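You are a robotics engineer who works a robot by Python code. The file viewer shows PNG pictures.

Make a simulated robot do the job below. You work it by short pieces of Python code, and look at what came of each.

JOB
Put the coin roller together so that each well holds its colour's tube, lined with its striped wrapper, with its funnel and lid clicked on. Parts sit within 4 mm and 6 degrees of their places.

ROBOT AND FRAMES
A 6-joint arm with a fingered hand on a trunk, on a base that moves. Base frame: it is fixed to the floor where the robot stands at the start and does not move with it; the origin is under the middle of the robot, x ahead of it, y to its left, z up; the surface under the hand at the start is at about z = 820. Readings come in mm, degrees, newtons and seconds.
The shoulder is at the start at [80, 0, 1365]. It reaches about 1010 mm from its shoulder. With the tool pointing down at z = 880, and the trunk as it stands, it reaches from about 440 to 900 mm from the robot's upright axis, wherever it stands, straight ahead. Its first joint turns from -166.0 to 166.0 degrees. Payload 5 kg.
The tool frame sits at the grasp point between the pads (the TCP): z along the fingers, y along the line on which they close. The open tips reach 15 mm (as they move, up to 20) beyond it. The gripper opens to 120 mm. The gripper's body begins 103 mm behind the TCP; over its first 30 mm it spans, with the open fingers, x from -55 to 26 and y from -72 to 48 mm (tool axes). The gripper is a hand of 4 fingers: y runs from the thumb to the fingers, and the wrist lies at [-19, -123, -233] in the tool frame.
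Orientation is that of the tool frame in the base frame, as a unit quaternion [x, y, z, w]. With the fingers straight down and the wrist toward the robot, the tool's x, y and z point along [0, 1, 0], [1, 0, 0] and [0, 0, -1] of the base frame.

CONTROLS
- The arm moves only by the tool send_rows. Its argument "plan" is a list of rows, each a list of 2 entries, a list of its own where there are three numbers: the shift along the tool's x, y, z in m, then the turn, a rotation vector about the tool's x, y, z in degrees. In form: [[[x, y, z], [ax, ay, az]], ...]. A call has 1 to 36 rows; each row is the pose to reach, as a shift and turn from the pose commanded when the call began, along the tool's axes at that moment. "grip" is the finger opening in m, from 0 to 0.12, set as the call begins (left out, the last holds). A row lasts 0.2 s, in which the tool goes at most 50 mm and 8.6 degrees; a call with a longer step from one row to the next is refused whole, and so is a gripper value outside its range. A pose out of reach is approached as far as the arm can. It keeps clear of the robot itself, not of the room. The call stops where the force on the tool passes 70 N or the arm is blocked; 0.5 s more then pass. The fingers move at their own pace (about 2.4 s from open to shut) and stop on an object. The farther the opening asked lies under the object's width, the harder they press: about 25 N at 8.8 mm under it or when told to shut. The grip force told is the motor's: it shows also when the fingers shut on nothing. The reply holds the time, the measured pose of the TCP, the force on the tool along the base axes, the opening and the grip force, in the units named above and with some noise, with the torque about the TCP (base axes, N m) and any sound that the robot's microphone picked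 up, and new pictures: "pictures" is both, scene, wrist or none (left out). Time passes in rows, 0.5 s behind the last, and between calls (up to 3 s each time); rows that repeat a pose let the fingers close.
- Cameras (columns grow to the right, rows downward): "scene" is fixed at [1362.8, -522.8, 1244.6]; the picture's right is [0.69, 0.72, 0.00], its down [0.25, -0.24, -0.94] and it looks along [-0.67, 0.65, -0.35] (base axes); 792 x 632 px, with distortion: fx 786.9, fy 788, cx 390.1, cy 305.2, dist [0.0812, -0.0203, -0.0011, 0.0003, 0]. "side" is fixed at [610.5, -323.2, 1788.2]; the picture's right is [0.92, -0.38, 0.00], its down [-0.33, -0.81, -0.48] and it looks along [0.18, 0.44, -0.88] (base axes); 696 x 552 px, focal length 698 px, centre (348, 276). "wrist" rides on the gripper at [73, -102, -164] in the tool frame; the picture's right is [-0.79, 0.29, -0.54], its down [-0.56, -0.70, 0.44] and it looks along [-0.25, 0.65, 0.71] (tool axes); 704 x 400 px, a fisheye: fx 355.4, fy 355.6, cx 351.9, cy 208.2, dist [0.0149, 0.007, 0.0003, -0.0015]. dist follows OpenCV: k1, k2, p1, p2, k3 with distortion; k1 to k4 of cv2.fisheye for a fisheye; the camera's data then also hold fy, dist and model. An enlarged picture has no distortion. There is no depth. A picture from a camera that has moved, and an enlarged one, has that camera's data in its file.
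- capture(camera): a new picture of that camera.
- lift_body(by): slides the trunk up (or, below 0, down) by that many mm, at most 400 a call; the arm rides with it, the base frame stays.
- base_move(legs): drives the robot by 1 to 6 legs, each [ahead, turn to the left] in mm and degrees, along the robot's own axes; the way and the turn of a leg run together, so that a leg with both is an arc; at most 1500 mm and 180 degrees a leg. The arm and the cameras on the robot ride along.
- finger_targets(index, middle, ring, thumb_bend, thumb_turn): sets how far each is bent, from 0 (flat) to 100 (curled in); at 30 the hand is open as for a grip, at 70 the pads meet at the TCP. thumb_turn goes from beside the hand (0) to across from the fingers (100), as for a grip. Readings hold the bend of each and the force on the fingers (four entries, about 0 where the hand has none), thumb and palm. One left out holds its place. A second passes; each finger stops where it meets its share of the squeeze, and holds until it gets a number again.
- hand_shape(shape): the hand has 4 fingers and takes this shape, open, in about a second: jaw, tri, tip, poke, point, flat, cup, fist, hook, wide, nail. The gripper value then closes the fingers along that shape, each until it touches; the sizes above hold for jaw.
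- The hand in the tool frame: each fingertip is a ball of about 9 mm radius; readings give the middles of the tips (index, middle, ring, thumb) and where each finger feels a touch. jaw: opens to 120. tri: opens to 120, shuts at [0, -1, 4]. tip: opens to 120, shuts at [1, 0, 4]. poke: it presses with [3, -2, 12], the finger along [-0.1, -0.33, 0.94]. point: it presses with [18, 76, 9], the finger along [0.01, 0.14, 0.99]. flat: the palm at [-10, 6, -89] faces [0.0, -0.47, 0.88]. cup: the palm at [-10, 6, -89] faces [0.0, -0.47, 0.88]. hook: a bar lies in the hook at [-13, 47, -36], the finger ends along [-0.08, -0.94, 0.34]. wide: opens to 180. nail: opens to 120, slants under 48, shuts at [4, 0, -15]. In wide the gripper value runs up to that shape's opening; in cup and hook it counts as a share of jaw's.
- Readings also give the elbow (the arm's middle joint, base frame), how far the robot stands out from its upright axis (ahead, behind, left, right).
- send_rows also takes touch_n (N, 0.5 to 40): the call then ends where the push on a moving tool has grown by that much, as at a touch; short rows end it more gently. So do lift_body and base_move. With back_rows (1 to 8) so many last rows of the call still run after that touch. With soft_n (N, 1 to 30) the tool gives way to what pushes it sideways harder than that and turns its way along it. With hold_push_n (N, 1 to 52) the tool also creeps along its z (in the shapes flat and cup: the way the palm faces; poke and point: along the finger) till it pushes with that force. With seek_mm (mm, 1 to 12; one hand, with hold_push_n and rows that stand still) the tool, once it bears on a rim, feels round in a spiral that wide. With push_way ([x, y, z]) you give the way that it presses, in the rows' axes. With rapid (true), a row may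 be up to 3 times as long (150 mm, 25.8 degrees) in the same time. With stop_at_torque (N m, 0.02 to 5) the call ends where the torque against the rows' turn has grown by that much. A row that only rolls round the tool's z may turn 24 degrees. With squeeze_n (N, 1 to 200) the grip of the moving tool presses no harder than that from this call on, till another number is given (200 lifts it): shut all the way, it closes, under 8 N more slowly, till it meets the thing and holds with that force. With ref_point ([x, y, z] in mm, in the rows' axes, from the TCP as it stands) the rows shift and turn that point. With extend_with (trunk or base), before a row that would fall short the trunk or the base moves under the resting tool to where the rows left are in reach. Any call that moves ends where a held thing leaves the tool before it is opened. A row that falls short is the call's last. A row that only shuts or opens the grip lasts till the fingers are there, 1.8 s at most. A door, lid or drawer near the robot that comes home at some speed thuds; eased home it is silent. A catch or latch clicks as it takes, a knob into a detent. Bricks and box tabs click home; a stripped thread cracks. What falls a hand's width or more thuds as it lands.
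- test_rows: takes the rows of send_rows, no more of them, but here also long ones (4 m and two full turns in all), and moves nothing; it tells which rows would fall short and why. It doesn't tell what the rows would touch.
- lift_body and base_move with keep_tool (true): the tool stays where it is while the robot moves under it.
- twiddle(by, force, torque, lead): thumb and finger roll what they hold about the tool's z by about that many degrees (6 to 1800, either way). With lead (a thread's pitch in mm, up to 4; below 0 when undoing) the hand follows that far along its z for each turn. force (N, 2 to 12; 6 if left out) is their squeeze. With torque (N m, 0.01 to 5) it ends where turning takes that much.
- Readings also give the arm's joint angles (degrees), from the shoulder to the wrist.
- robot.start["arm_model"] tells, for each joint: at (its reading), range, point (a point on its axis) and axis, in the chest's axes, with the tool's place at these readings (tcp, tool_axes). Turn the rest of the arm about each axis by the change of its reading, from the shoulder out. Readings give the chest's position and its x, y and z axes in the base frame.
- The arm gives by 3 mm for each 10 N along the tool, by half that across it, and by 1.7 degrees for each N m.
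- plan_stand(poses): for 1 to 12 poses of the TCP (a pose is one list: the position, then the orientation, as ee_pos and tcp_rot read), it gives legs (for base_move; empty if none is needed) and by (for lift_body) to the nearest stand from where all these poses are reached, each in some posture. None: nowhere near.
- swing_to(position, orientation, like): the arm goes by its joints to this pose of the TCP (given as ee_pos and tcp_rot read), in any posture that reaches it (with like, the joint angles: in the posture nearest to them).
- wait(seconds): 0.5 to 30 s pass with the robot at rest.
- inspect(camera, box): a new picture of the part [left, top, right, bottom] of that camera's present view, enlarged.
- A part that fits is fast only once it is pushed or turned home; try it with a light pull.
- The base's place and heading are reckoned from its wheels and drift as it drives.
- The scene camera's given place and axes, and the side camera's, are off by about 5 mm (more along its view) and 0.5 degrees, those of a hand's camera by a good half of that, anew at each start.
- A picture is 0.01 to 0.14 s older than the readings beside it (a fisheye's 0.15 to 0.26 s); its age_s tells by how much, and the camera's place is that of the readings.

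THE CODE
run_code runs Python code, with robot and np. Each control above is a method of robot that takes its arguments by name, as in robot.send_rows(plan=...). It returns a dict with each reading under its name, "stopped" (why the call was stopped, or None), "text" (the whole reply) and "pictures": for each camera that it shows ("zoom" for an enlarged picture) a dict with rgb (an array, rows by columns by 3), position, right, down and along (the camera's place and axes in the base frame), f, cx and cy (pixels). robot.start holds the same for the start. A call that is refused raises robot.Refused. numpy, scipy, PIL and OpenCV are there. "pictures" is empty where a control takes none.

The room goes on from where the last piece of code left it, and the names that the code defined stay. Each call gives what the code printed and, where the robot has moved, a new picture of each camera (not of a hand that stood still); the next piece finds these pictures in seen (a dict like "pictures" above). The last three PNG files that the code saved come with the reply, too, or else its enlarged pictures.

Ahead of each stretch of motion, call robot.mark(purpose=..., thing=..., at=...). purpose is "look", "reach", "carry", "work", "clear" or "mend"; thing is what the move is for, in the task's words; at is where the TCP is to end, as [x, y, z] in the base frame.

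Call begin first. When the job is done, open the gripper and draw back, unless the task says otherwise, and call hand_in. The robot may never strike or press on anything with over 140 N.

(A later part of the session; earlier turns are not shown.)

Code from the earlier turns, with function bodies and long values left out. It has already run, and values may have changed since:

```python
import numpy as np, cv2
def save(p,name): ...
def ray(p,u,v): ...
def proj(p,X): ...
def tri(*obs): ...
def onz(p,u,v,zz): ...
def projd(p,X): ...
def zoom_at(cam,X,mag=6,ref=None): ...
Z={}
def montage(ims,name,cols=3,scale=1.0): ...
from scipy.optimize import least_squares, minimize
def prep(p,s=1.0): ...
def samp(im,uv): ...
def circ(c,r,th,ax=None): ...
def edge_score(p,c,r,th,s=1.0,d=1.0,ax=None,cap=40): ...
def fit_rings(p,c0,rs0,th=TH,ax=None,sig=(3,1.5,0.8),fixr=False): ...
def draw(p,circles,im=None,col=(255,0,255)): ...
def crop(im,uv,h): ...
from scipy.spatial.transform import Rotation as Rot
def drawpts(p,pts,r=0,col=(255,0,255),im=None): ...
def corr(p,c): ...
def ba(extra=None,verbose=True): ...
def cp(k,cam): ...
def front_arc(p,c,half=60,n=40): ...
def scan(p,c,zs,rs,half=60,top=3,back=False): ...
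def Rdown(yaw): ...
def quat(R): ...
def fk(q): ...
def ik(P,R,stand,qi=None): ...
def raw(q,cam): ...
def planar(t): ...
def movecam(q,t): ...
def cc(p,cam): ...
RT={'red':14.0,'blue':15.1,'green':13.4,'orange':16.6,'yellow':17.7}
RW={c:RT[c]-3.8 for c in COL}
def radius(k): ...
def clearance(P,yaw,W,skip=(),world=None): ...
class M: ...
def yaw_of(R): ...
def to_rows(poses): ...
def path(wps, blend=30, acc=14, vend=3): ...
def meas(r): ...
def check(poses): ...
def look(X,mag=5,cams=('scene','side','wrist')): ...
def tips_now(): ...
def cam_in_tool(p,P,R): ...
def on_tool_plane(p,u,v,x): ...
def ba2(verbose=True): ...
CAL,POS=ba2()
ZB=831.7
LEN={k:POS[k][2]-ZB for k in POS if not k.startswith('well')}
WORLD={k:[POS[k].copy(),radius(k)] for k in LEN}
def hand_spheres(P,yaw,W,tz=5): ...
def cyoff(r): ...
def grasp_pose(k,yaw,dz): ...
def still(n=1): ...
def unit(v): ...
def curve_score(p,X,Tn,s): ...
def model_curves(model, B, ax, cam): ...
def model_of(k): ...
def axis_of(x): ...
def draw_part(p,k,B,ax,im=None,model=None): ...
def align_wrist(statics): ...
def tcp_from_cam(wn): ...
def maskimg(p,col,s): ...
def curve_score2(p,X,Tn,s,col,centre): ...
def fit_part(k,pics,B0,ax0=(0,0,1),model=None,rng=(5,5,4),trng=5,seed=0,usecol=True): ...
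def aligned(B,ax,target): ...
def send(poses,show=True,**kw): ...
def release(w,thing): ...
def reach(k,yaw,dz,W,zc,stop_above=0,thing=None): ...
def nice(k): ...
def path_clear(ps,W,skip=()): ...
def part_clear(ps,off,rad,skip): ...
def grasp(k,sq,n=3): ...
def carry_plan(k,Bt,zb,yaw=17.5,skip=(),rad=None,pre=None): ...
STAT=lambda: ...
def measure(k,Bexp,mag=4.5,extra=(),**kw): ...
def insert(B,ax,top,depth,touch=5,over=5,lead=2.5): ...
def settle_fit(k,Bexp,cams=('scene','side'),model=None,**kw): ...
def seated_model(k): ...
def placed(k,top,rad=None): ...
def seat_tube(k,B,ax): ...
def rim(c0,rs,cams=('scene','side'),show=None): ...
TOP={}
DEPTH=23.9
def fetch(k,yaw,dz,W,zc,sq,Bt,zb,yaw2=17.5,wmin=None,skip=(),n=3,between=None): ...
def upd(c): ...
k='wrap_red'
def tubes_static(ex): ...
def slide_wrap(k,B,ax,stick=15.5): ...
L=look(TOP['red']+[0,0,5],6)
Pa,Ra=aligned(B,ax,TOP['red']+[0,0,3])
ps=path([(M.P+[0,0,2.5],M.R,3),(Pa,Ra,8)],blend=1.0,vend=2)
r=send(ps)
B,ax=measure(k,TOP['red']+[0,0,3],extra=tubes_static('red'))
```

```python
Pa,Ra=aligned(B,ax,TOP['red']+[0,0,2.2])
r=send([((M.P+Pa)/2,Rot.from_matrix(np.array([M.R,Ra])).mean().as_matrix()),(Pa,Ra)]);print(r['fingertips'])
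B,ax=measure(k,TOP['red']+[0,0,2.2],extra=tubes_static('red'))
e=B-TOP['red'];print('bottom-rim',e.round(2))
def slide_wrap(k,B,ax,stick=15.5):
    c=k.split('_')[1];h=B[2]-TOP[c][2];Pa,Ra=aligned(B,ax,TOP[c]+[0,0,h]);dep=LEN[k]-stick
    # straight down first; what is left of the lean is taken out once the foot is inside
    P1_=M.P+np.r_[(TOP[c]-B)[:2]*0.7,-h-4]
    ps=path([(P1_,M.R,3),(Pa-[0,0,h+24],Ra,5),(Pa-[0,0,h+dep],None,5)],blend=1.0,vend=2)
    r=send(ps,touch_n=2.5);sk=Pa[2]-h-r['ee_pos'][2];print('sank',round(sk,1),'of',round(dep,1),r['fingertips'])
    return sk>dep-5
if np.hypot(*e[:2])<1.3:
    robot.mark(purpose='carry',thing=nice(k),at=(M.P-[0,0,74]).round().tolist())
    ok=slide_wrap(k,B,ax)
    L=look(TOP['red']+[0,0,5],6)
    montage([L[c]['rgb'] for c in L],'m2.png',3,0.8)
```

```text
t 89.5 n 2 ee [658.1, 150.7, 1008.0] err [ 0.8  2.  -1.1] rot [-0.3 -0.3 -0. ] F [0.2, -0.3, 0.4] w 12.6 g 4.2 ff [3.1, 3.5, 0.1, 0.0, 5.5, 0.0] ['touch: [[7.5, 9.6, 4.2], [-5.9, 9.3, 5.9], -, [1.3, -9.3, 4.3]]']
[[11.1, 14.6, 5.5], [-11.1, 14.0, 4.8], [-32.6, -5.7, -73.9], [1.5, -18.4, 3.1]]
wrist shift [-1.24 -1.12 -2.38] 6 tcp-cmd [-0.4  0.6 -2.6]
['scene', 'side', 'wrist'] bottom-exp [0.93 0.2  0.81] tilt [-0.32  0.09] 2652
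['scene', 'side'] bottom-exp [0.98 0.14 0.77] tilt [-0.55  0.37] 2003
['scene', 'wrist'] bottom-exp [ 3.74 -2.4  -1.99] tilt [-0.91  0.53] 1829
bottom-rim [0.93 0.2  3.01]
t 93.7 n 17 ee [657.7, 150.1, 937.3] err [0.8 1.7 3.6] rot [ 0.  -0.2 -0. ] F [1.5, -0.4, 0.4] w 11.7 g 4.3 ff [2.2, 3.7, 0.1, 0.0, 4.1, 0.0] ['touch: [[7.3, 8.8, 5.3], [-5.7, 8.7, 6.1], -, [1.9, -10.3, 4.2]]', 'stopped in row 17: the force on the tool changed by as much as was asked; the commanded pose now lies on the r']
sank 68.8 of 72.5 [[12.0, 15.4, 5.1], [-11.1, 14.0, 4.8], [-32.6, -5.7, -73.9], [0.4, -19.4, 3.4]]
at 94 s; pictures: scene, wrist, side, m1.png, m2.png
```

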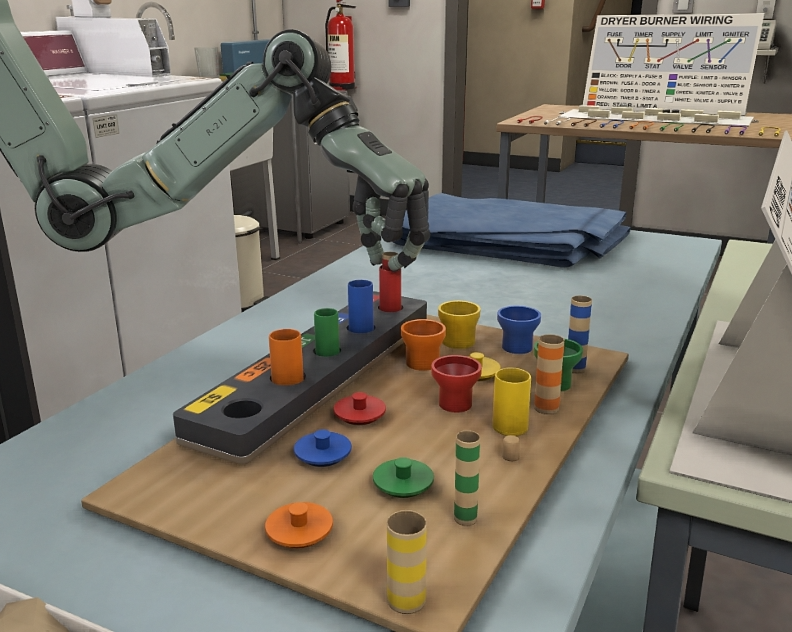

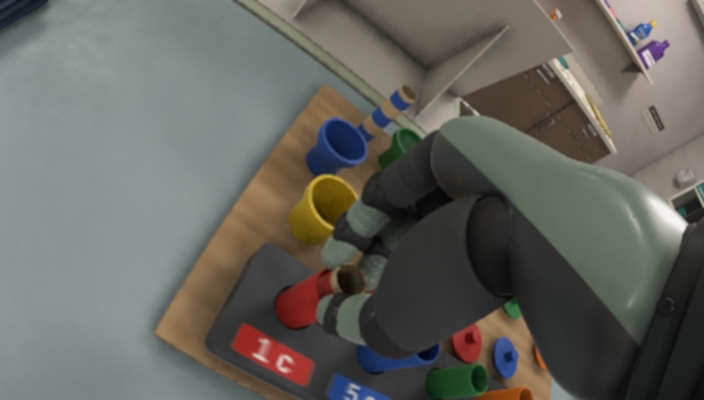

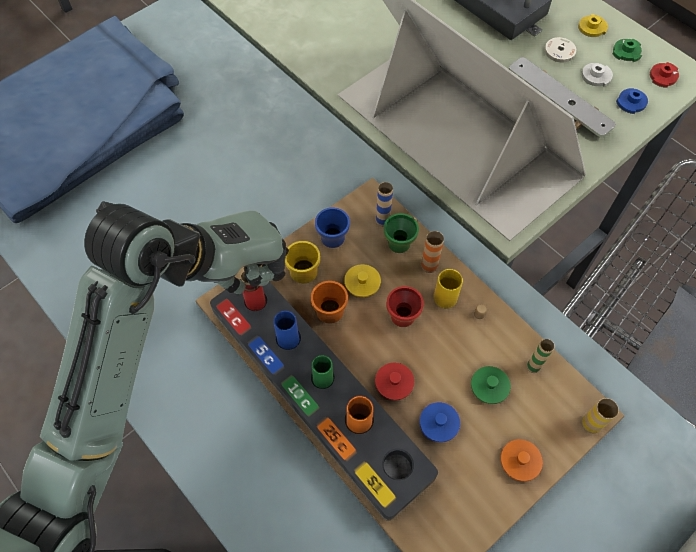

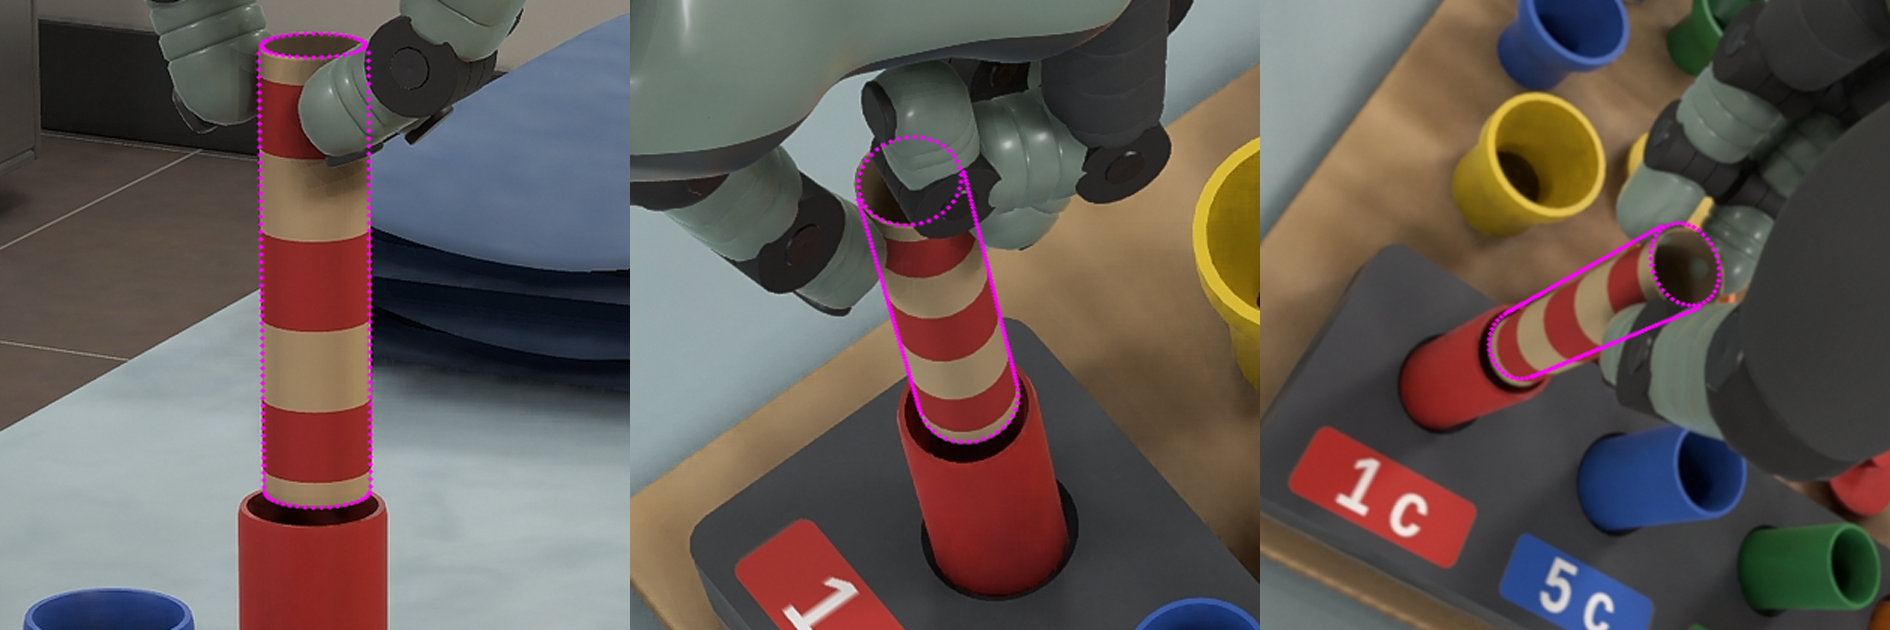

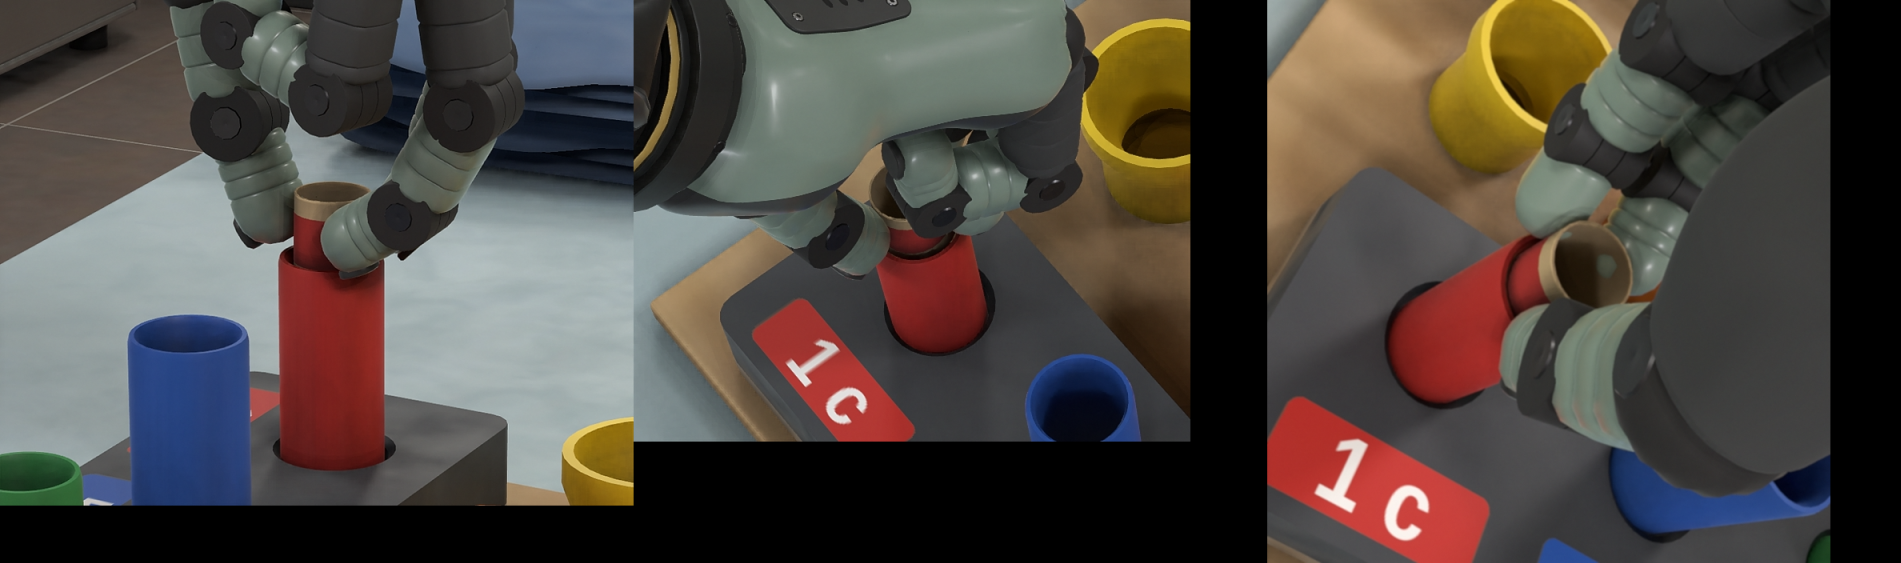

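```python
def shift_to(p,B,model,col,centre,rng=10):
    X,Tn=model_curves(model,np.array(B,float),np.array([0,0,1.]),p['position'])
    for s in(1.0,):
        prep(p,s)
        if col:maskimg(p,col,s)
    def f(d):
        q=dict(p);q['cx']=p['cx']+d[0];q['cy']=p['cy']+d[1];return -curve_score2(q,X,Tn,1.0,col,centre)+0.15*(d[0]**2+d[1]**2)
    g=np.arange(-rng,rng+.1,1.0);d=min(((a,b) for a in g for b in g),key=f)
    d=minimize(f,d,method='Nelder-Mead',options=dict(initial_simplex=np.vstack([d,d+np.eye(2)*.5]),xatol=.05)).x
    p['cx']+=d[0];p['cy']+=d[1];return d
def target_model(k):
    t,c=k.split('_')
    if t=='tube':return POS['well_'+c],[('ring',0,RT[c]+3,180)],None,POS['well_'+c]
    if t in('wrap','fun'):
        h=LEN['tube_'+c]-DEPTH
        return TOP[c],[('ring',0,RT[c],180),('ring',0,RT[c]-1.35,110),('side',-h+2,0,RT[c]),('ring',-h,RT[c]+3,100)],c,TOP[c]-[0,0,h/2]
    return FTOP[c],[('ring',0,27,180),('ring',0,24,180),('side',-46,-25,RT[c]+3.9),('ring',-47,RT[c]+3.9,88)],c,FTOP[c]-[0,0,20]
def measure(k,Bexp,mag=4.5,extra=(),sets=(['scene','side','wrist'],['scene','side'],['scene','wrist']),**kw):
    M.held=k;Bexp=np.array(Bexp,float);Lk=look(Bexp+[0,0,LEN[k]*.3],mag)
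    d,n,wn=align_wrist(STAT()+list(extra));Lk['wrist']['position']=Lk['wrist']['position']+d
    sh=shift_to(Lk['wrist'],*target_model(k),rng=5)
    print('wrist shift',d.round(2),n,'px',sh.round(1),'tcp-cmd',(tcp_from_cam(wn)+d-M.P).round(1))
    res=[]
    for cams in sets:
        B,ax=fit_part(k,[Lk[c] for c in cams],Bexp,**kw);res.append((B,ax))
        print(cams,'bottom-exp',(B-Bexp).round(2),'tilt',np.degrees(ax[:2]).round(2),round(fit_part.score))
    B,ax=res[0];tb,tm,_,_=target_model(k);ims=[]
    for c in Lk:
        im=draw_part(Lk[c],k,B,ax,model=kw.get('model'))
        for u,v in proj(Lk[c],model_curves(tm,np.array(tb,float),np.array([0,0,1.]),Lk[c]['position'])[0])[::2]:cv2.circle(im,(int(u*16),int(v*16)),12,(0,255,255),-1,cv2.LINE_AA,4)
        ims.append(cv2.resize(crop(im,proj(Lk[c],B+ax*LEN[k]*.3),210),None,fx=1.5,fy=1.5,interpolation=cv2.INTER_CUBIC))
    montage(ims,'m1.png',3);M.L=Lk;M.fit=res
    return B,ax
placed('wrap_red',TOP['red']+[0,0,10.5])
r=release(34,'red striped wrapper')
k='tube_yellow';wl=POS['well_yellow']
r=fetch(k,-28,-5,46,972,10,wl+[0,0,7],905,yaw2=-15,skip=['tube_red'])
B,ax=measure(k,wl+[0,0,7],extra=tubes_static('yellow'))
```

```text
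t 95.3 n 1 ee [657.7, 150.2, 937.0] err [ 0.8  1.8 -0.3] rot [ 0.  -0.2 -0. ] F [0.5, -0.4, -0.2] w 32.1 g 0.2 ff [0.0, 0.0, 0.0, 0.1, 0.1, 0.0] ['mean force: [0.05, 0.12, 0.45]']
reach clearance (10.8, 'fun_red')
t 98.9 n 16 ee [929.3, 63.2, 886.9] err [0.2 1.3 0.2] rot [0.1 0.1 0.1] F [-0.1, 0.0, -0.3] w 42.8 g 0.1 ff [0.1, 0.0, 0.0, 0.0, 0.1, 0.0] []
t 100.4 n 3 ee [929.1, 63.0, 886.8] err [0.  1.1 0.1] rot [ 0.1 -0.1  0.1] F [0.0, 0.6, 0.2] w 27.3 g 9.8 ff [4.9, 4.0, 0.0, 0.0, 9.4, 0.0] ['mean force: [0.14, -0.03, 0.23]', 'touch: [[7.8, 16.2, 5.0], [-10.6, 17.1, 4.2], -, [-0.5, -16.6, 3.1]]']
tips [[13.2, 20.7, 5.2], [-11.0, 24.2, 5.0], [-33.4, -7.9, -71.6], [0.2, -23.9, 2.9]]
part clearance (27.6, 'fun_red') hand (15.2, 'fun_red')
t 103.6 n 14 ee [751.7, -144.2, 926.7] err [ 0.4  2.6 -1. ] rot [-0.1  0.2 -0.1] F [-0.2, -0.4, 0.4] w 27.3 g 9.6 ff [4.6, 4.1, 0.0, 0.0, 8.7, 0.1] ['touch: [[6.9, 15.7, 5.1], [-10.7, 17.0, 3.4], -, [-1.1, -16.8, 2.8]]']
[[13.2, 20.7, 5.2], [-12.4, 24.1, 3.2], [-32.5, -5.5, -77.5], [1.5, -23.7, 2.7]]
wrist shift [-1.45 -0.32  0.67] 3 px [ 0.5 -1.8] tcp-cmd [-0.5  2.9  1.6]
['scene', 'side', 'wrist'] bottom-exp [-1.74  0.56  1.35] tilt [ 0.62 -0.97] 2790
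['scene', 'side'] bottom-exp [-2.41  1.2   0.42] tilt [-0.85 -0.39] 1725
['scene', 'wrist'] bottom-exp [-1.56  0.64  1.38] tilt [ 0.44 -1.04] 2289
at 104 s; pictures: scene, wrist, side, m1.png
```

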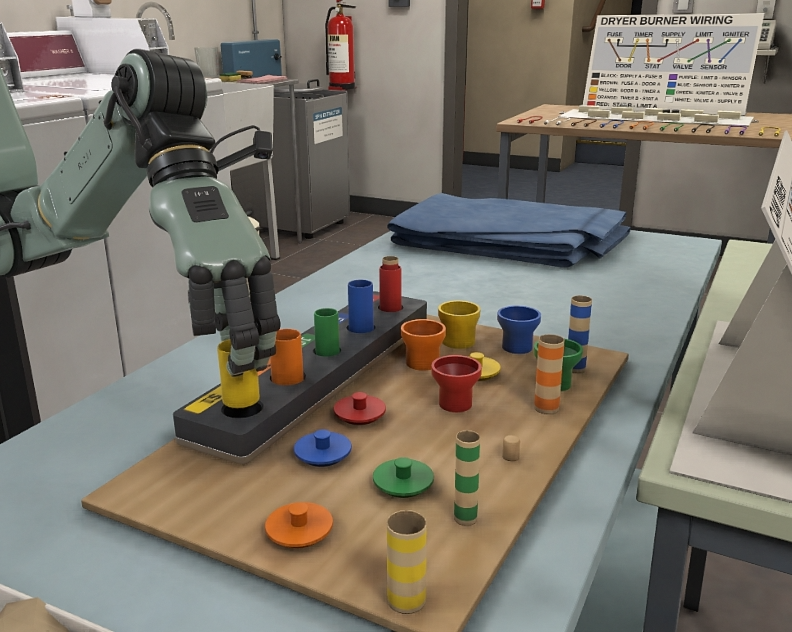

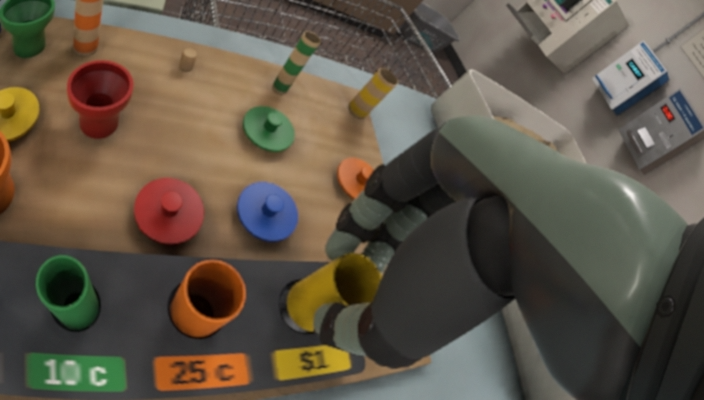

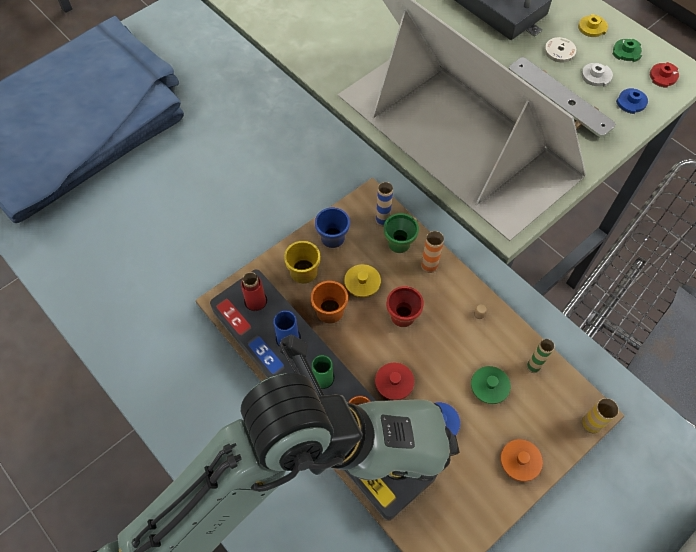

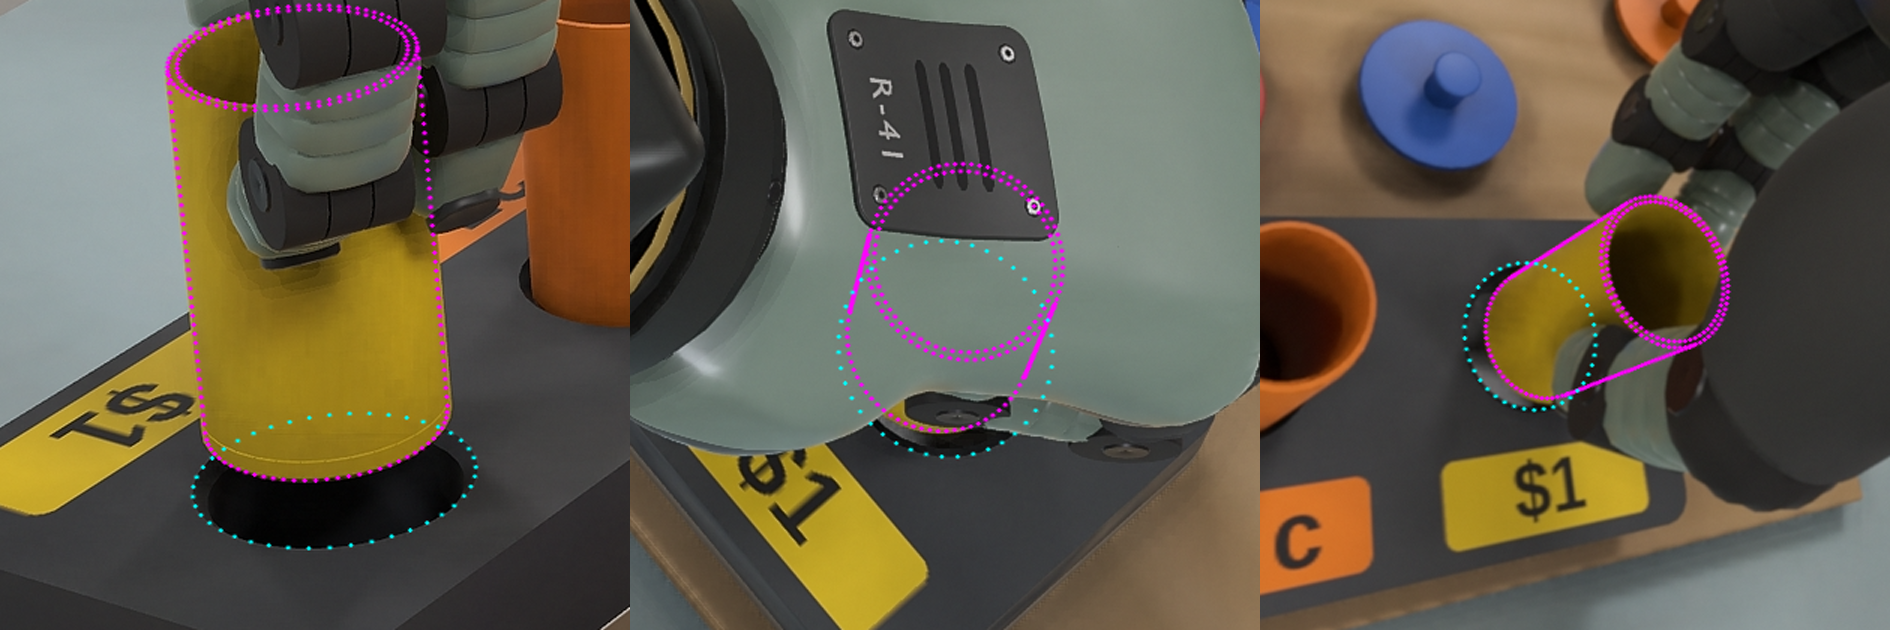

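```python
def seat_tube(k,B,ax):
    wl=POS['well_'+k.split('_')[1]]
    Pa,_=aligned(B,ax,wl);r=insert(B,ax,wl,DEPTH+1)
    assert r['stopped'] and Pa[2]-r['ee_pos'][2]>21.5
    placed(k,wl+[0,0,LEN[k]-DEPTH])
seat_tube(k,B,ax)
M.P=M.P+[0.2,1.3,0]
TOP['yellow']=WORLD[k][0].copy()
r=release(43,nice(k))
k='wrap_yellow'
r=fetch(k,0,-3,39,945,4.5,lambda:TOP['yellow']+[0,0,5],918,yaw2=10,between=upd('yellow'),skip=['tube_yellow'])
B,ax=measure(k,TOP['yellow']+[0,0,5],extra=tubes_static('yellow'))
print('bottom-rim',(B-TOP['yellow']).round(2))
```

```text
t 106.2 n 10 ee [753.9, -144.6, 895.3] err [1.5 1.9 5.9] rot [ 0.  -0.2 -0.1] F [0.1, 0.5, 1.4] w 27.3 g 10.7 ff [6.8, 5.6, 0.0, 0.0, 10.2, 0.1] ['touch: [[7.4, 15.9, 5.6], [-9.2, 16.9, 4.6], -, [-0.7, -16.3, 3.5]]', 'stopped in row 10: the force on the tool changed by as much as was asked; the commanded pose now lies on the r']
sank 24.0 [[10.5, 21.7, 4.9], [-10.8, 24.7, 4.3], [-32.5, -5.5, -77.5], [1.5, -23.7, 2.7]]
t 107.7 n 1 ee [752.3, -146.5, 894.6] err [-0.3 -1.3 -0.7] rot [ 0.  -0.2 -0.1] F [0.5, 0.5, -0.3] w 42.3 g 0.0 ff [0.1, 0.1, 0.1, 0.0, 0.1, 0.0] ['mean force: [0.18, 0.2, 0.87]']
reach clearance (34.1, 'tube_orange')
t 110.9 n 14 ee [1029.7, -195.5, 896.6] err [-0.3 -2.   0. ] rot [-0.1 -0.1  0. ] F [1.0, -0.4, -0.6] w 39.9 g 0.1 ff [0.1, 0.0, 0.1, 0.0, 0.0, 0.0] []
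t 112.6 n 3 ee [1029.4, -195.4, 896.8] err [-0.6 -1.9  0.2] rot [-0.2 -0.1  0. ] F [-0.1, -0.3, -0.8] w 22.5 g 3.4 ff [2.5, 0.8, 0.0, 0.0, 3.6, 0.0] ['mean force: [-0.08, -0.14, 0.15]', 'touch: [[7.1, 14.4, 5.1], [-7.5, 11.9, 3.7], -, [-0.4, -14.1, 3.0]]']
tips [[11.2, 19.8, 4.6], [-11.1, 19.3, 3.7], [-32.6, -8.0, -70.3], [-0.2, -22.2, 4.0]]
rim yellow [-0.33 -0.33 35.91] depth 24.11 [np.float64(6.9), np.float64(3.4)]
part clearance (47.3, 'tube_orange') hand (66.4, 'tube_orange')
t 115.7 n 13 ee [751.4, -146.8, 970.3] err [ 0.5  0.6 -1.3] rot [-0.2 -0.1 -0. ] F [0.3, -0.7, -0.4] w 20.7 g 4.9 ff [2.9, 1.1, 0.1, 0.0, 4.2, 0.0] ['touch: [[7.9, 12.9, 5.2], [-7.6, 12.6, 5.2], -, [0.0, -13.7, 3.4]]']
[[12.6, 18.7, 4.3], [-11.3, 18.7, 4.9], [-33.4, -6.7, -75.0], [-0.2, -22.2, 4.0]]
wrist shift [-2.42 -0.92  2.32] 5 px [ 1.5 -0.8] tcp-cmd [0.  1.2 0.3]
['scene', 'side', 'wrist'] bottom-exp [-0.93  2.82 -1.11] tilt [ 0.67 -0.34] 2101
['scene', 'side'] bottom-exp [-3.57  4.73 -3.19] tilt [-1.56  0.61] 1411
['scene', 'wrist'] bottom-exp [-0.47  2.57 -1.03] tilt [ 0.33 -0.14] 1807
bottom-rim [-0.93  2.82  3.89]
at 116 s; pictures: scene, wrist, side, m2.png, m1.png
```

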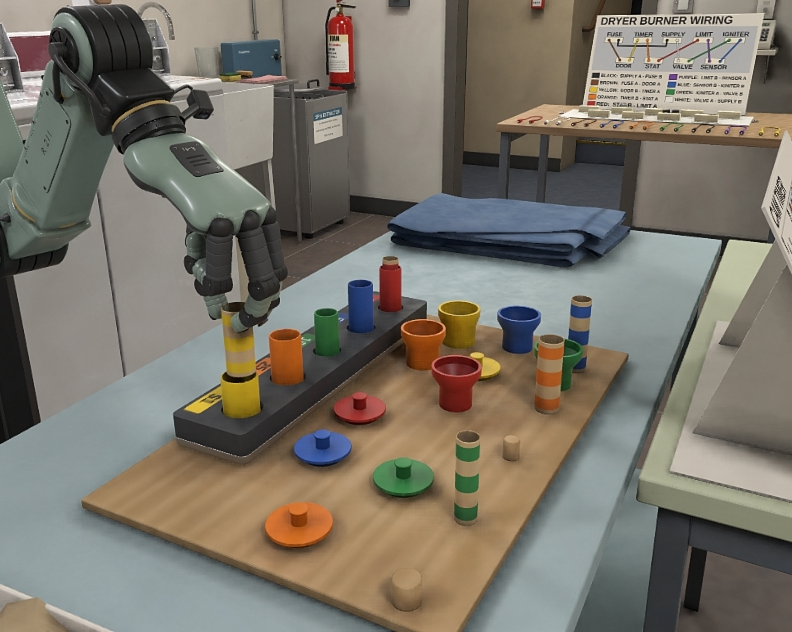

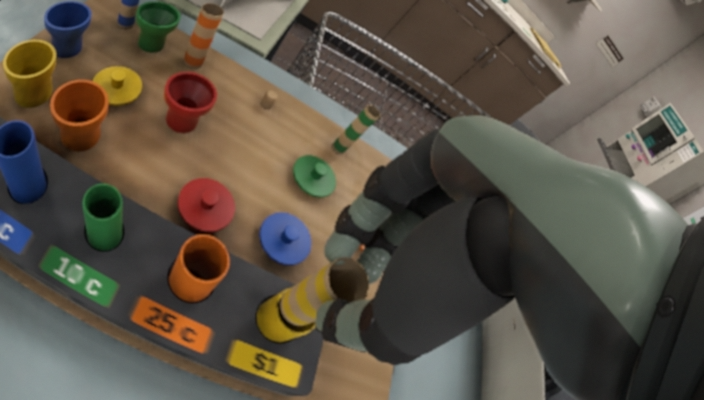

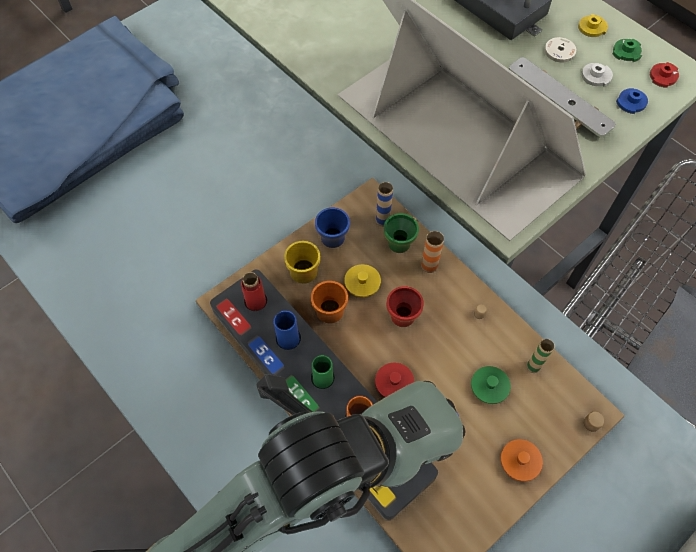

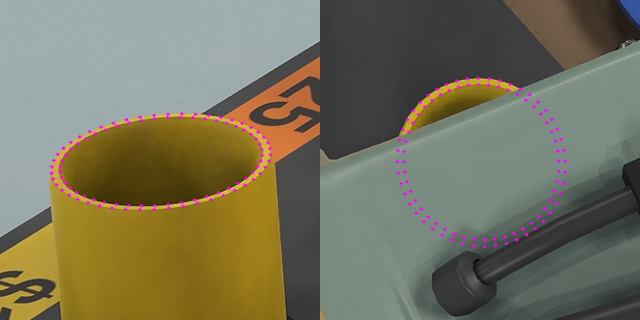

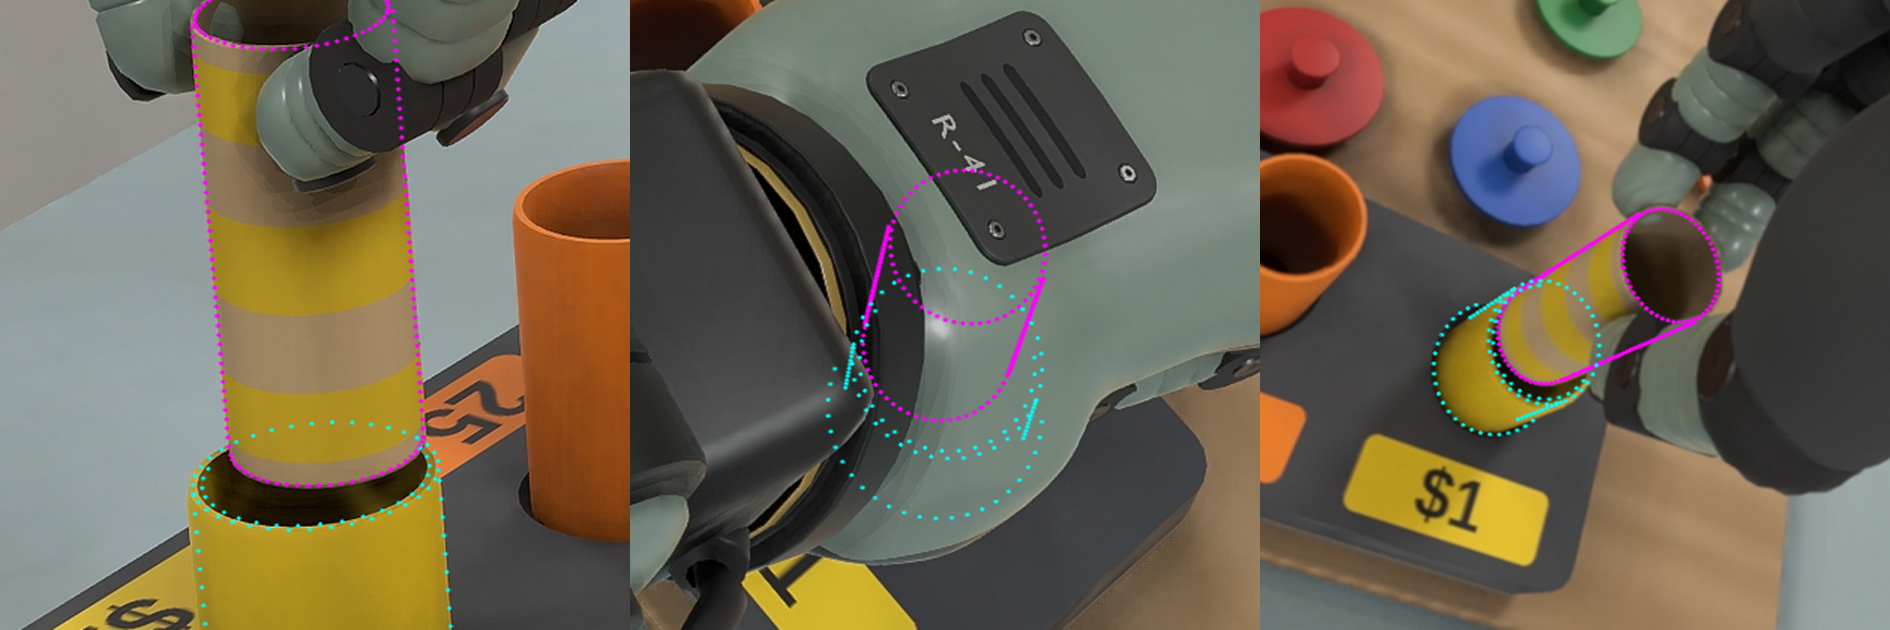

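```python
TOP['yellow']=POS['well_yellow']+[-0.33,-0.33,36.0];WORLD['tube_yellow'][0]=TOP['yellow']
def trim(B,ax,target):
    Pa,Ra=aligned(B,ax,target)
    ang=np.degrees(Rot.from_matrix(Ra@M.R.T).magnitude());n=2 if ang<6 else 3
    rv=Rot.from_matrix(Ra@M.R.T).as_rotvec()
    return send([(M.P+(Pa-M.P)*t,Rot.from_rotvec(rv*t).as_matrix()@M.R) for t in np.linspace(0,1,n+1)[1:]])
def line_wrap(k,B,ax,sets,stick=18):
    c=k.split('_')[1]
    for it in range(3):
        e=B-TOP[c];print('bottom-rim',e.round(2))
        if np.hypot(*e[:2])<1.3 and np.degrees(np.hypot(*ax[:2]))<2.5:
            ok=slide_wrap(k,B,ax,stick);return ok
        if it==2:return False
        trim(B,ax,TOP[c]+[0,0,3])
        B,ax=measure(k,TOP[c]+[0,0,3],extra=tubes_static(c),sets=sets)
ok=line_wrap(k,(M.fit[0][0]+M.fit[2][0])/2,unit(M.fit[0][1]+M.fit[2][1]),[['scene','wrist']])
L=look(TOP['yellow']+[0,0,5],6,cams=('scene','wrist'))
montage([L[c]['rgb'] for c in L],'m2.png',2,0.8);print(ok)
```

```text
bottom-rim [-0.37  3.03  4.05]
t 116.5 n 2 ee [752.1, -150.1, 969.5] err [ 1.4  0.  -1.1] rot [-0.3  0.  -0. ] F [0.2, -0.3, -0.4] w 20.7 g 4.1 ff [2.9, 1.1, 0.1, 0.0, 4.2, 0.0] ['touch: [[8.5, 12.9, 5.1], [-8.3, 12.7, 5.8], -, [0.1, -14.7, 4.4]]']
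wrist shift [-2.4  -0.3   1.24] 5 px [3.9 0.3] tcp-cmd [-0.4  1.  -1. ]
['scene', 'wrist'] bottom-exp [-1.49 -0.53 -1.08] tilt [-0.69  0.41] 1701
bottom-rim [-1.49 -0.53  1.92]
t 117.4 n 2 ee [753.6, -151.0, 970.3] err [ 0.6 -0.9 -1.4] rot [-0.1 -0.1 -0. ] F [0.1, 0.4, -0.3] w 19.9 g 4.4 ff [3.3, 1.1, 0.0, 0.0, 4.5, 0.1] ['touch: [[8.0, 12.7, 5.3], [-8.3, 10.9, 4.7], -, [0.9, -14.3, 3.8]]']
wrist shift [-1.13 -1.75 -1.01] 5 px [2.  0.3] tcp-cmd [-0.  -0.6 -2.5]
['scene', 'wrist'] bottom-exp [ 1.71 -2.36  0.72] tilt [-0.9  1.4] 1718
bottom-rim [ 1.71 -2.36  3.72]
False
at 117 s; pictures: scene, wrist, side, m1.png, m2.png
```

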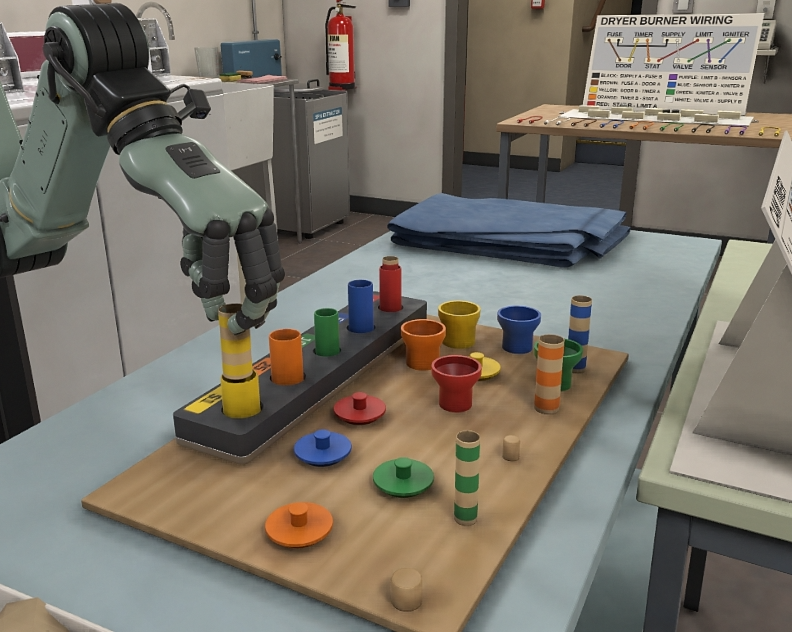

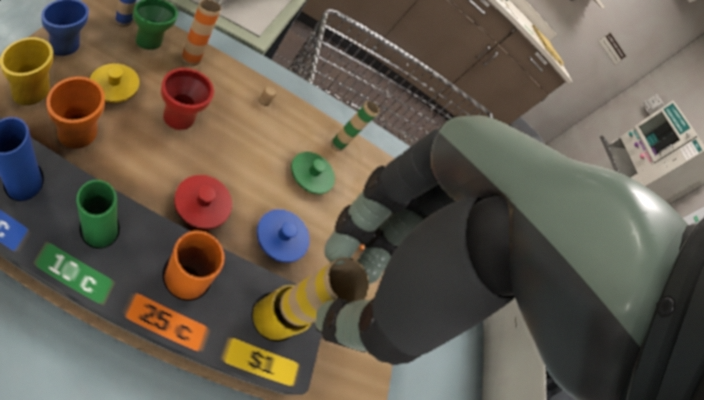

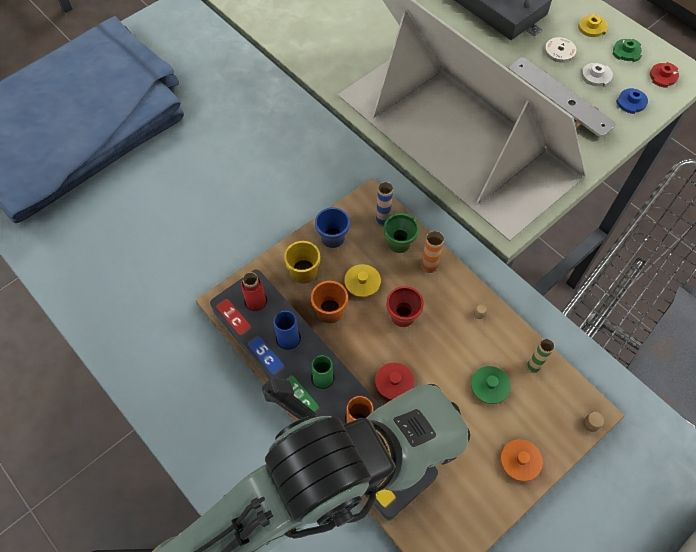

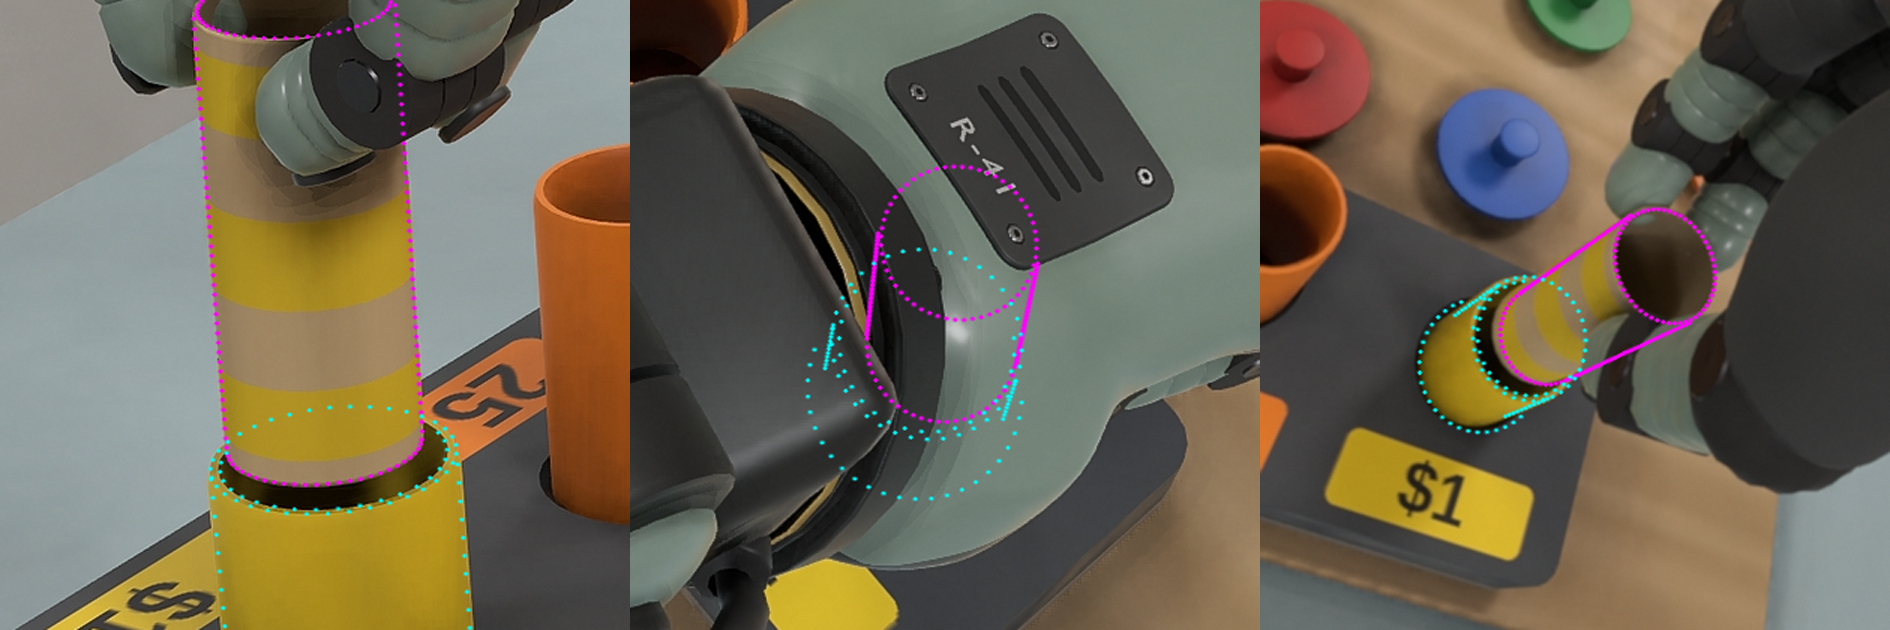

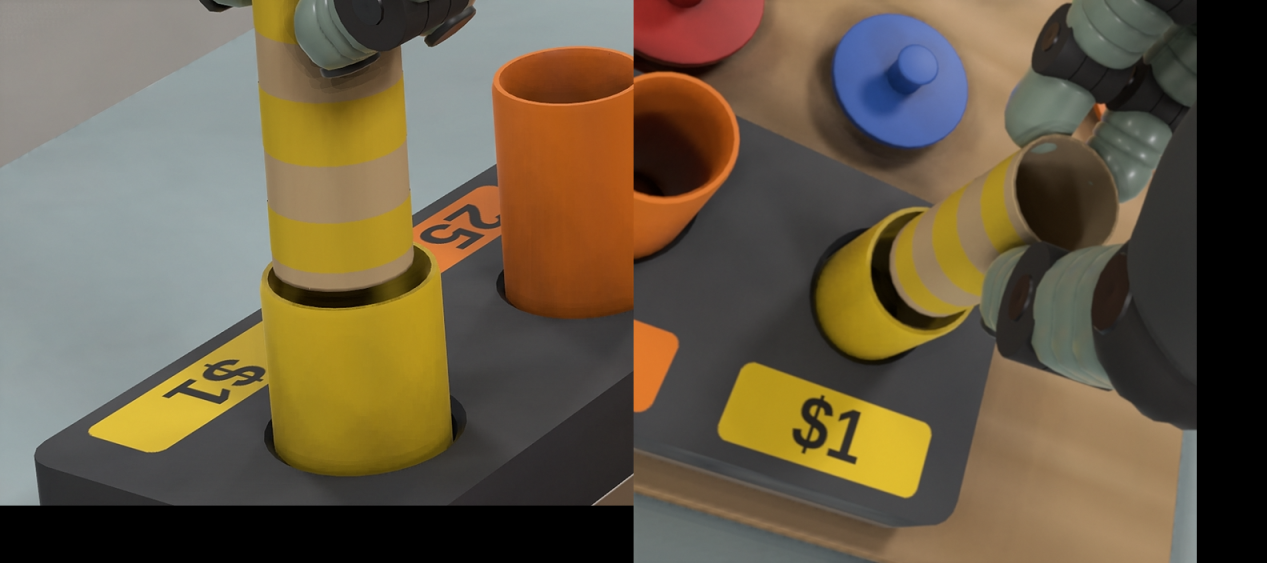

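```python
for kk in('wrap_orange','wrap_yellow','wrap_blue'):
    p=cc(Z[kk]['scene'],'scene');c=kk.split('_')[1];hs=np.arange(-2,LEN[kk],0.1);th=front_arc(p,POS[kk],60)
    s_=np.array([edge_score(p,[POS[kk][0],POS[kk][1],ZB+h],RW[c]+.1,th,0.8,1.0) for h in hs])
    print(kk,round(LEN[kk],1),[(round(hs[i],1),round(hs[i]/LEN[kk],3)) for i in range(5,len(hs)-5) if s_[i]==s_[i-5:i+6].max() and s_[i]>4.3])
```

```text
wrap_orange 82.0 [(np.float64(-0.2), np.float64(-0.002)), (np.float64(4.7), np.float64(0.057)), (np.float64(17.8), np.float64(0.217)), (np.float64(32.6), np.float64(0.398)), (np.float64(49.0), np.float64(0.598)), (np.float64(63.8), np.float64(0.778)), (np.float64(76.9), np.float64(0.938)), (np.float64(81.4), np.float64(0.993))]
wrap_yellow 67.9 [(np.float64(-0.4), np.float64(-0.006)), (np.float64(3.7), np.float64(0.055)), (np.float64(14.5), np.float64(0.214)), (np.float64(26.9), np.float64(0.396)), (np.float64(40.4), np.float64(0.595)), (np.float64(52.8), np.float64(0.778)), (np.float64(63.6), np.float64(0.937)), (np.float64(67.2), np.float64(0.99))]
wrap_blue 90.1 [(np.float64(-0.2), np.float64(-0.002)), (np.float64(5.3), np.float64(0.059)), (np.float64(53.9), np.float64(0.598)), (np.float64(70.2), np.float64(0.779)), (np.float64(84.5), np.float64(0.938))]
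at 117 s; pictures: none, as the robot has not moved
```

```python
_model_of=model_of
def model_of(k):
    t,c=k.split('_');m=_model_of(k)
    if t=='wrap':m=m[:2]+[('ring',-0.2,RW[c],85)]+[('ring',f*LEN[k]-.2,RW[c]+.1,75) for f in(.06,.22,.4,.6,.78)]
    return m
def foot_model(k):
    t,c=k.split('_')
    if t=='wrap':return [('ring',-0.2,RW[c],88)]*2+[('side',0,.25*LEN[k],RW[c]+.1)]+[('ring',f*LEN[k]-.2,RW[c]+.1,75) for f in(.06,.22)]
    if t=='fun':return [('ring',0,RT[c]+3.9,88)]*2+[('side',0,20,RT[c]+3.9)]
    if t=='tube':return [('ring',0.5,RT[c]-.1,85),('side',1,20,RT[c])]
    return model_of(k)
def px_shift(p,B,ax,model,col,centre,rng=8,reg=0.05):
    X,Tn=model_curves(model,np.array(B,float),np.array(ax,float),p['position']);prep(p,1.0)
    if col:maskimg(p,col,1.0)
    def f(d):
        q=dict(p);q['cx']=p['cx']+d[0];q['cy']=p['cy']+d[1];return -curve_score2(q,X,Tn,1.0,col,centre)+reg*(d[0]**2+d[1]**2)
    g=np.arange(-rng,rng+.1,1.0);d=np.array(min(((a,b) for a in g for b in g),key=f))
    s=minimize(f,d,method='Nelder-Mead',options=dict(initial_simplex=np.vstack([d,d+np.eye(2)*.5]),xatol=.05))
    return s.x,-s.fun/len(X)
def local(k,B,ax,cams,mag=6):
    tb,tm,tc,tcen=target_model(k);Lk=look(np.array(B)+[0,0,0],mag,cams);ob=[];ims=[]
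    col=None if k.startswith('wrap') else k.split('_')[1]
    for c in cams:
        p=Lk[c];dt,s1=px_shift(p,tb,[0,0,1.],tm,tc,tcen,14 if c=='wrist' else 4)
        p['cx']+=dt[0];p['cy']+=dt[1]
        dp,s2=px_shift(p,B,ax,foot_model(k),col,B+ax*12,10)
        ob.append((p,*(proj(p,B)+dp)));print('  ',c,'target px',dt.round(1),round(s1,1),'part px',dp.round(1),round(s2,1))
        q=dict(p);q['cx']+=dp[0];q['cy']+=dp[1];im=draw_part(q,k,B,ax,model=foot_model(k))
        for u,v in proj(p,model_curves(tm,np.array(tb,float),np.array([0,0,1.]),p['position'])[0])[::2]:cv2.circle(im,(int(u*16),int(v*16)),12,(0,255,255),-1,cv2.LINE_AA,4)
        ims.append(cv2.resize(crop(im,proj(p,B),170),None,fx=1.6,fy=1.6,interpolation=cv2.INTER_CUBIC))
    X,res=tri(*ob);montage(ims,'m2.png',3);print('local foot-target',(X-tb).round(2),'res',np.round(res,2))
    return X
B,ax=measure(k,TOP['yellow']+[0,0,3],extra=tubes_static('yellow'),sets=[['scene','wrist']])
Bl=local(k,B,ax,('scene','wrist'))
```

```text
wrist shift [-1.13 -1.75 -1.02] 5 px [2.  0.2] tcp-cmd [-0.  -0.6 -2.5]
['scene', 'wrist'] bottom-exp [ 0.48 -1.61  0.48] tilt [0.06 0.86] 2799
   scene target px [ 1.9 -0. ] 4.6 part px [-1.4  2. ] 6.5
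   wrist target px [-2.4 -8.5] 4.5 part px [ 1.4 -4.5] 6.4
local foot-target [ 1.23 -1.75  3.5 ] res [0.52 0.52]
at 117 s; pictures: m1.png, m2.png
```

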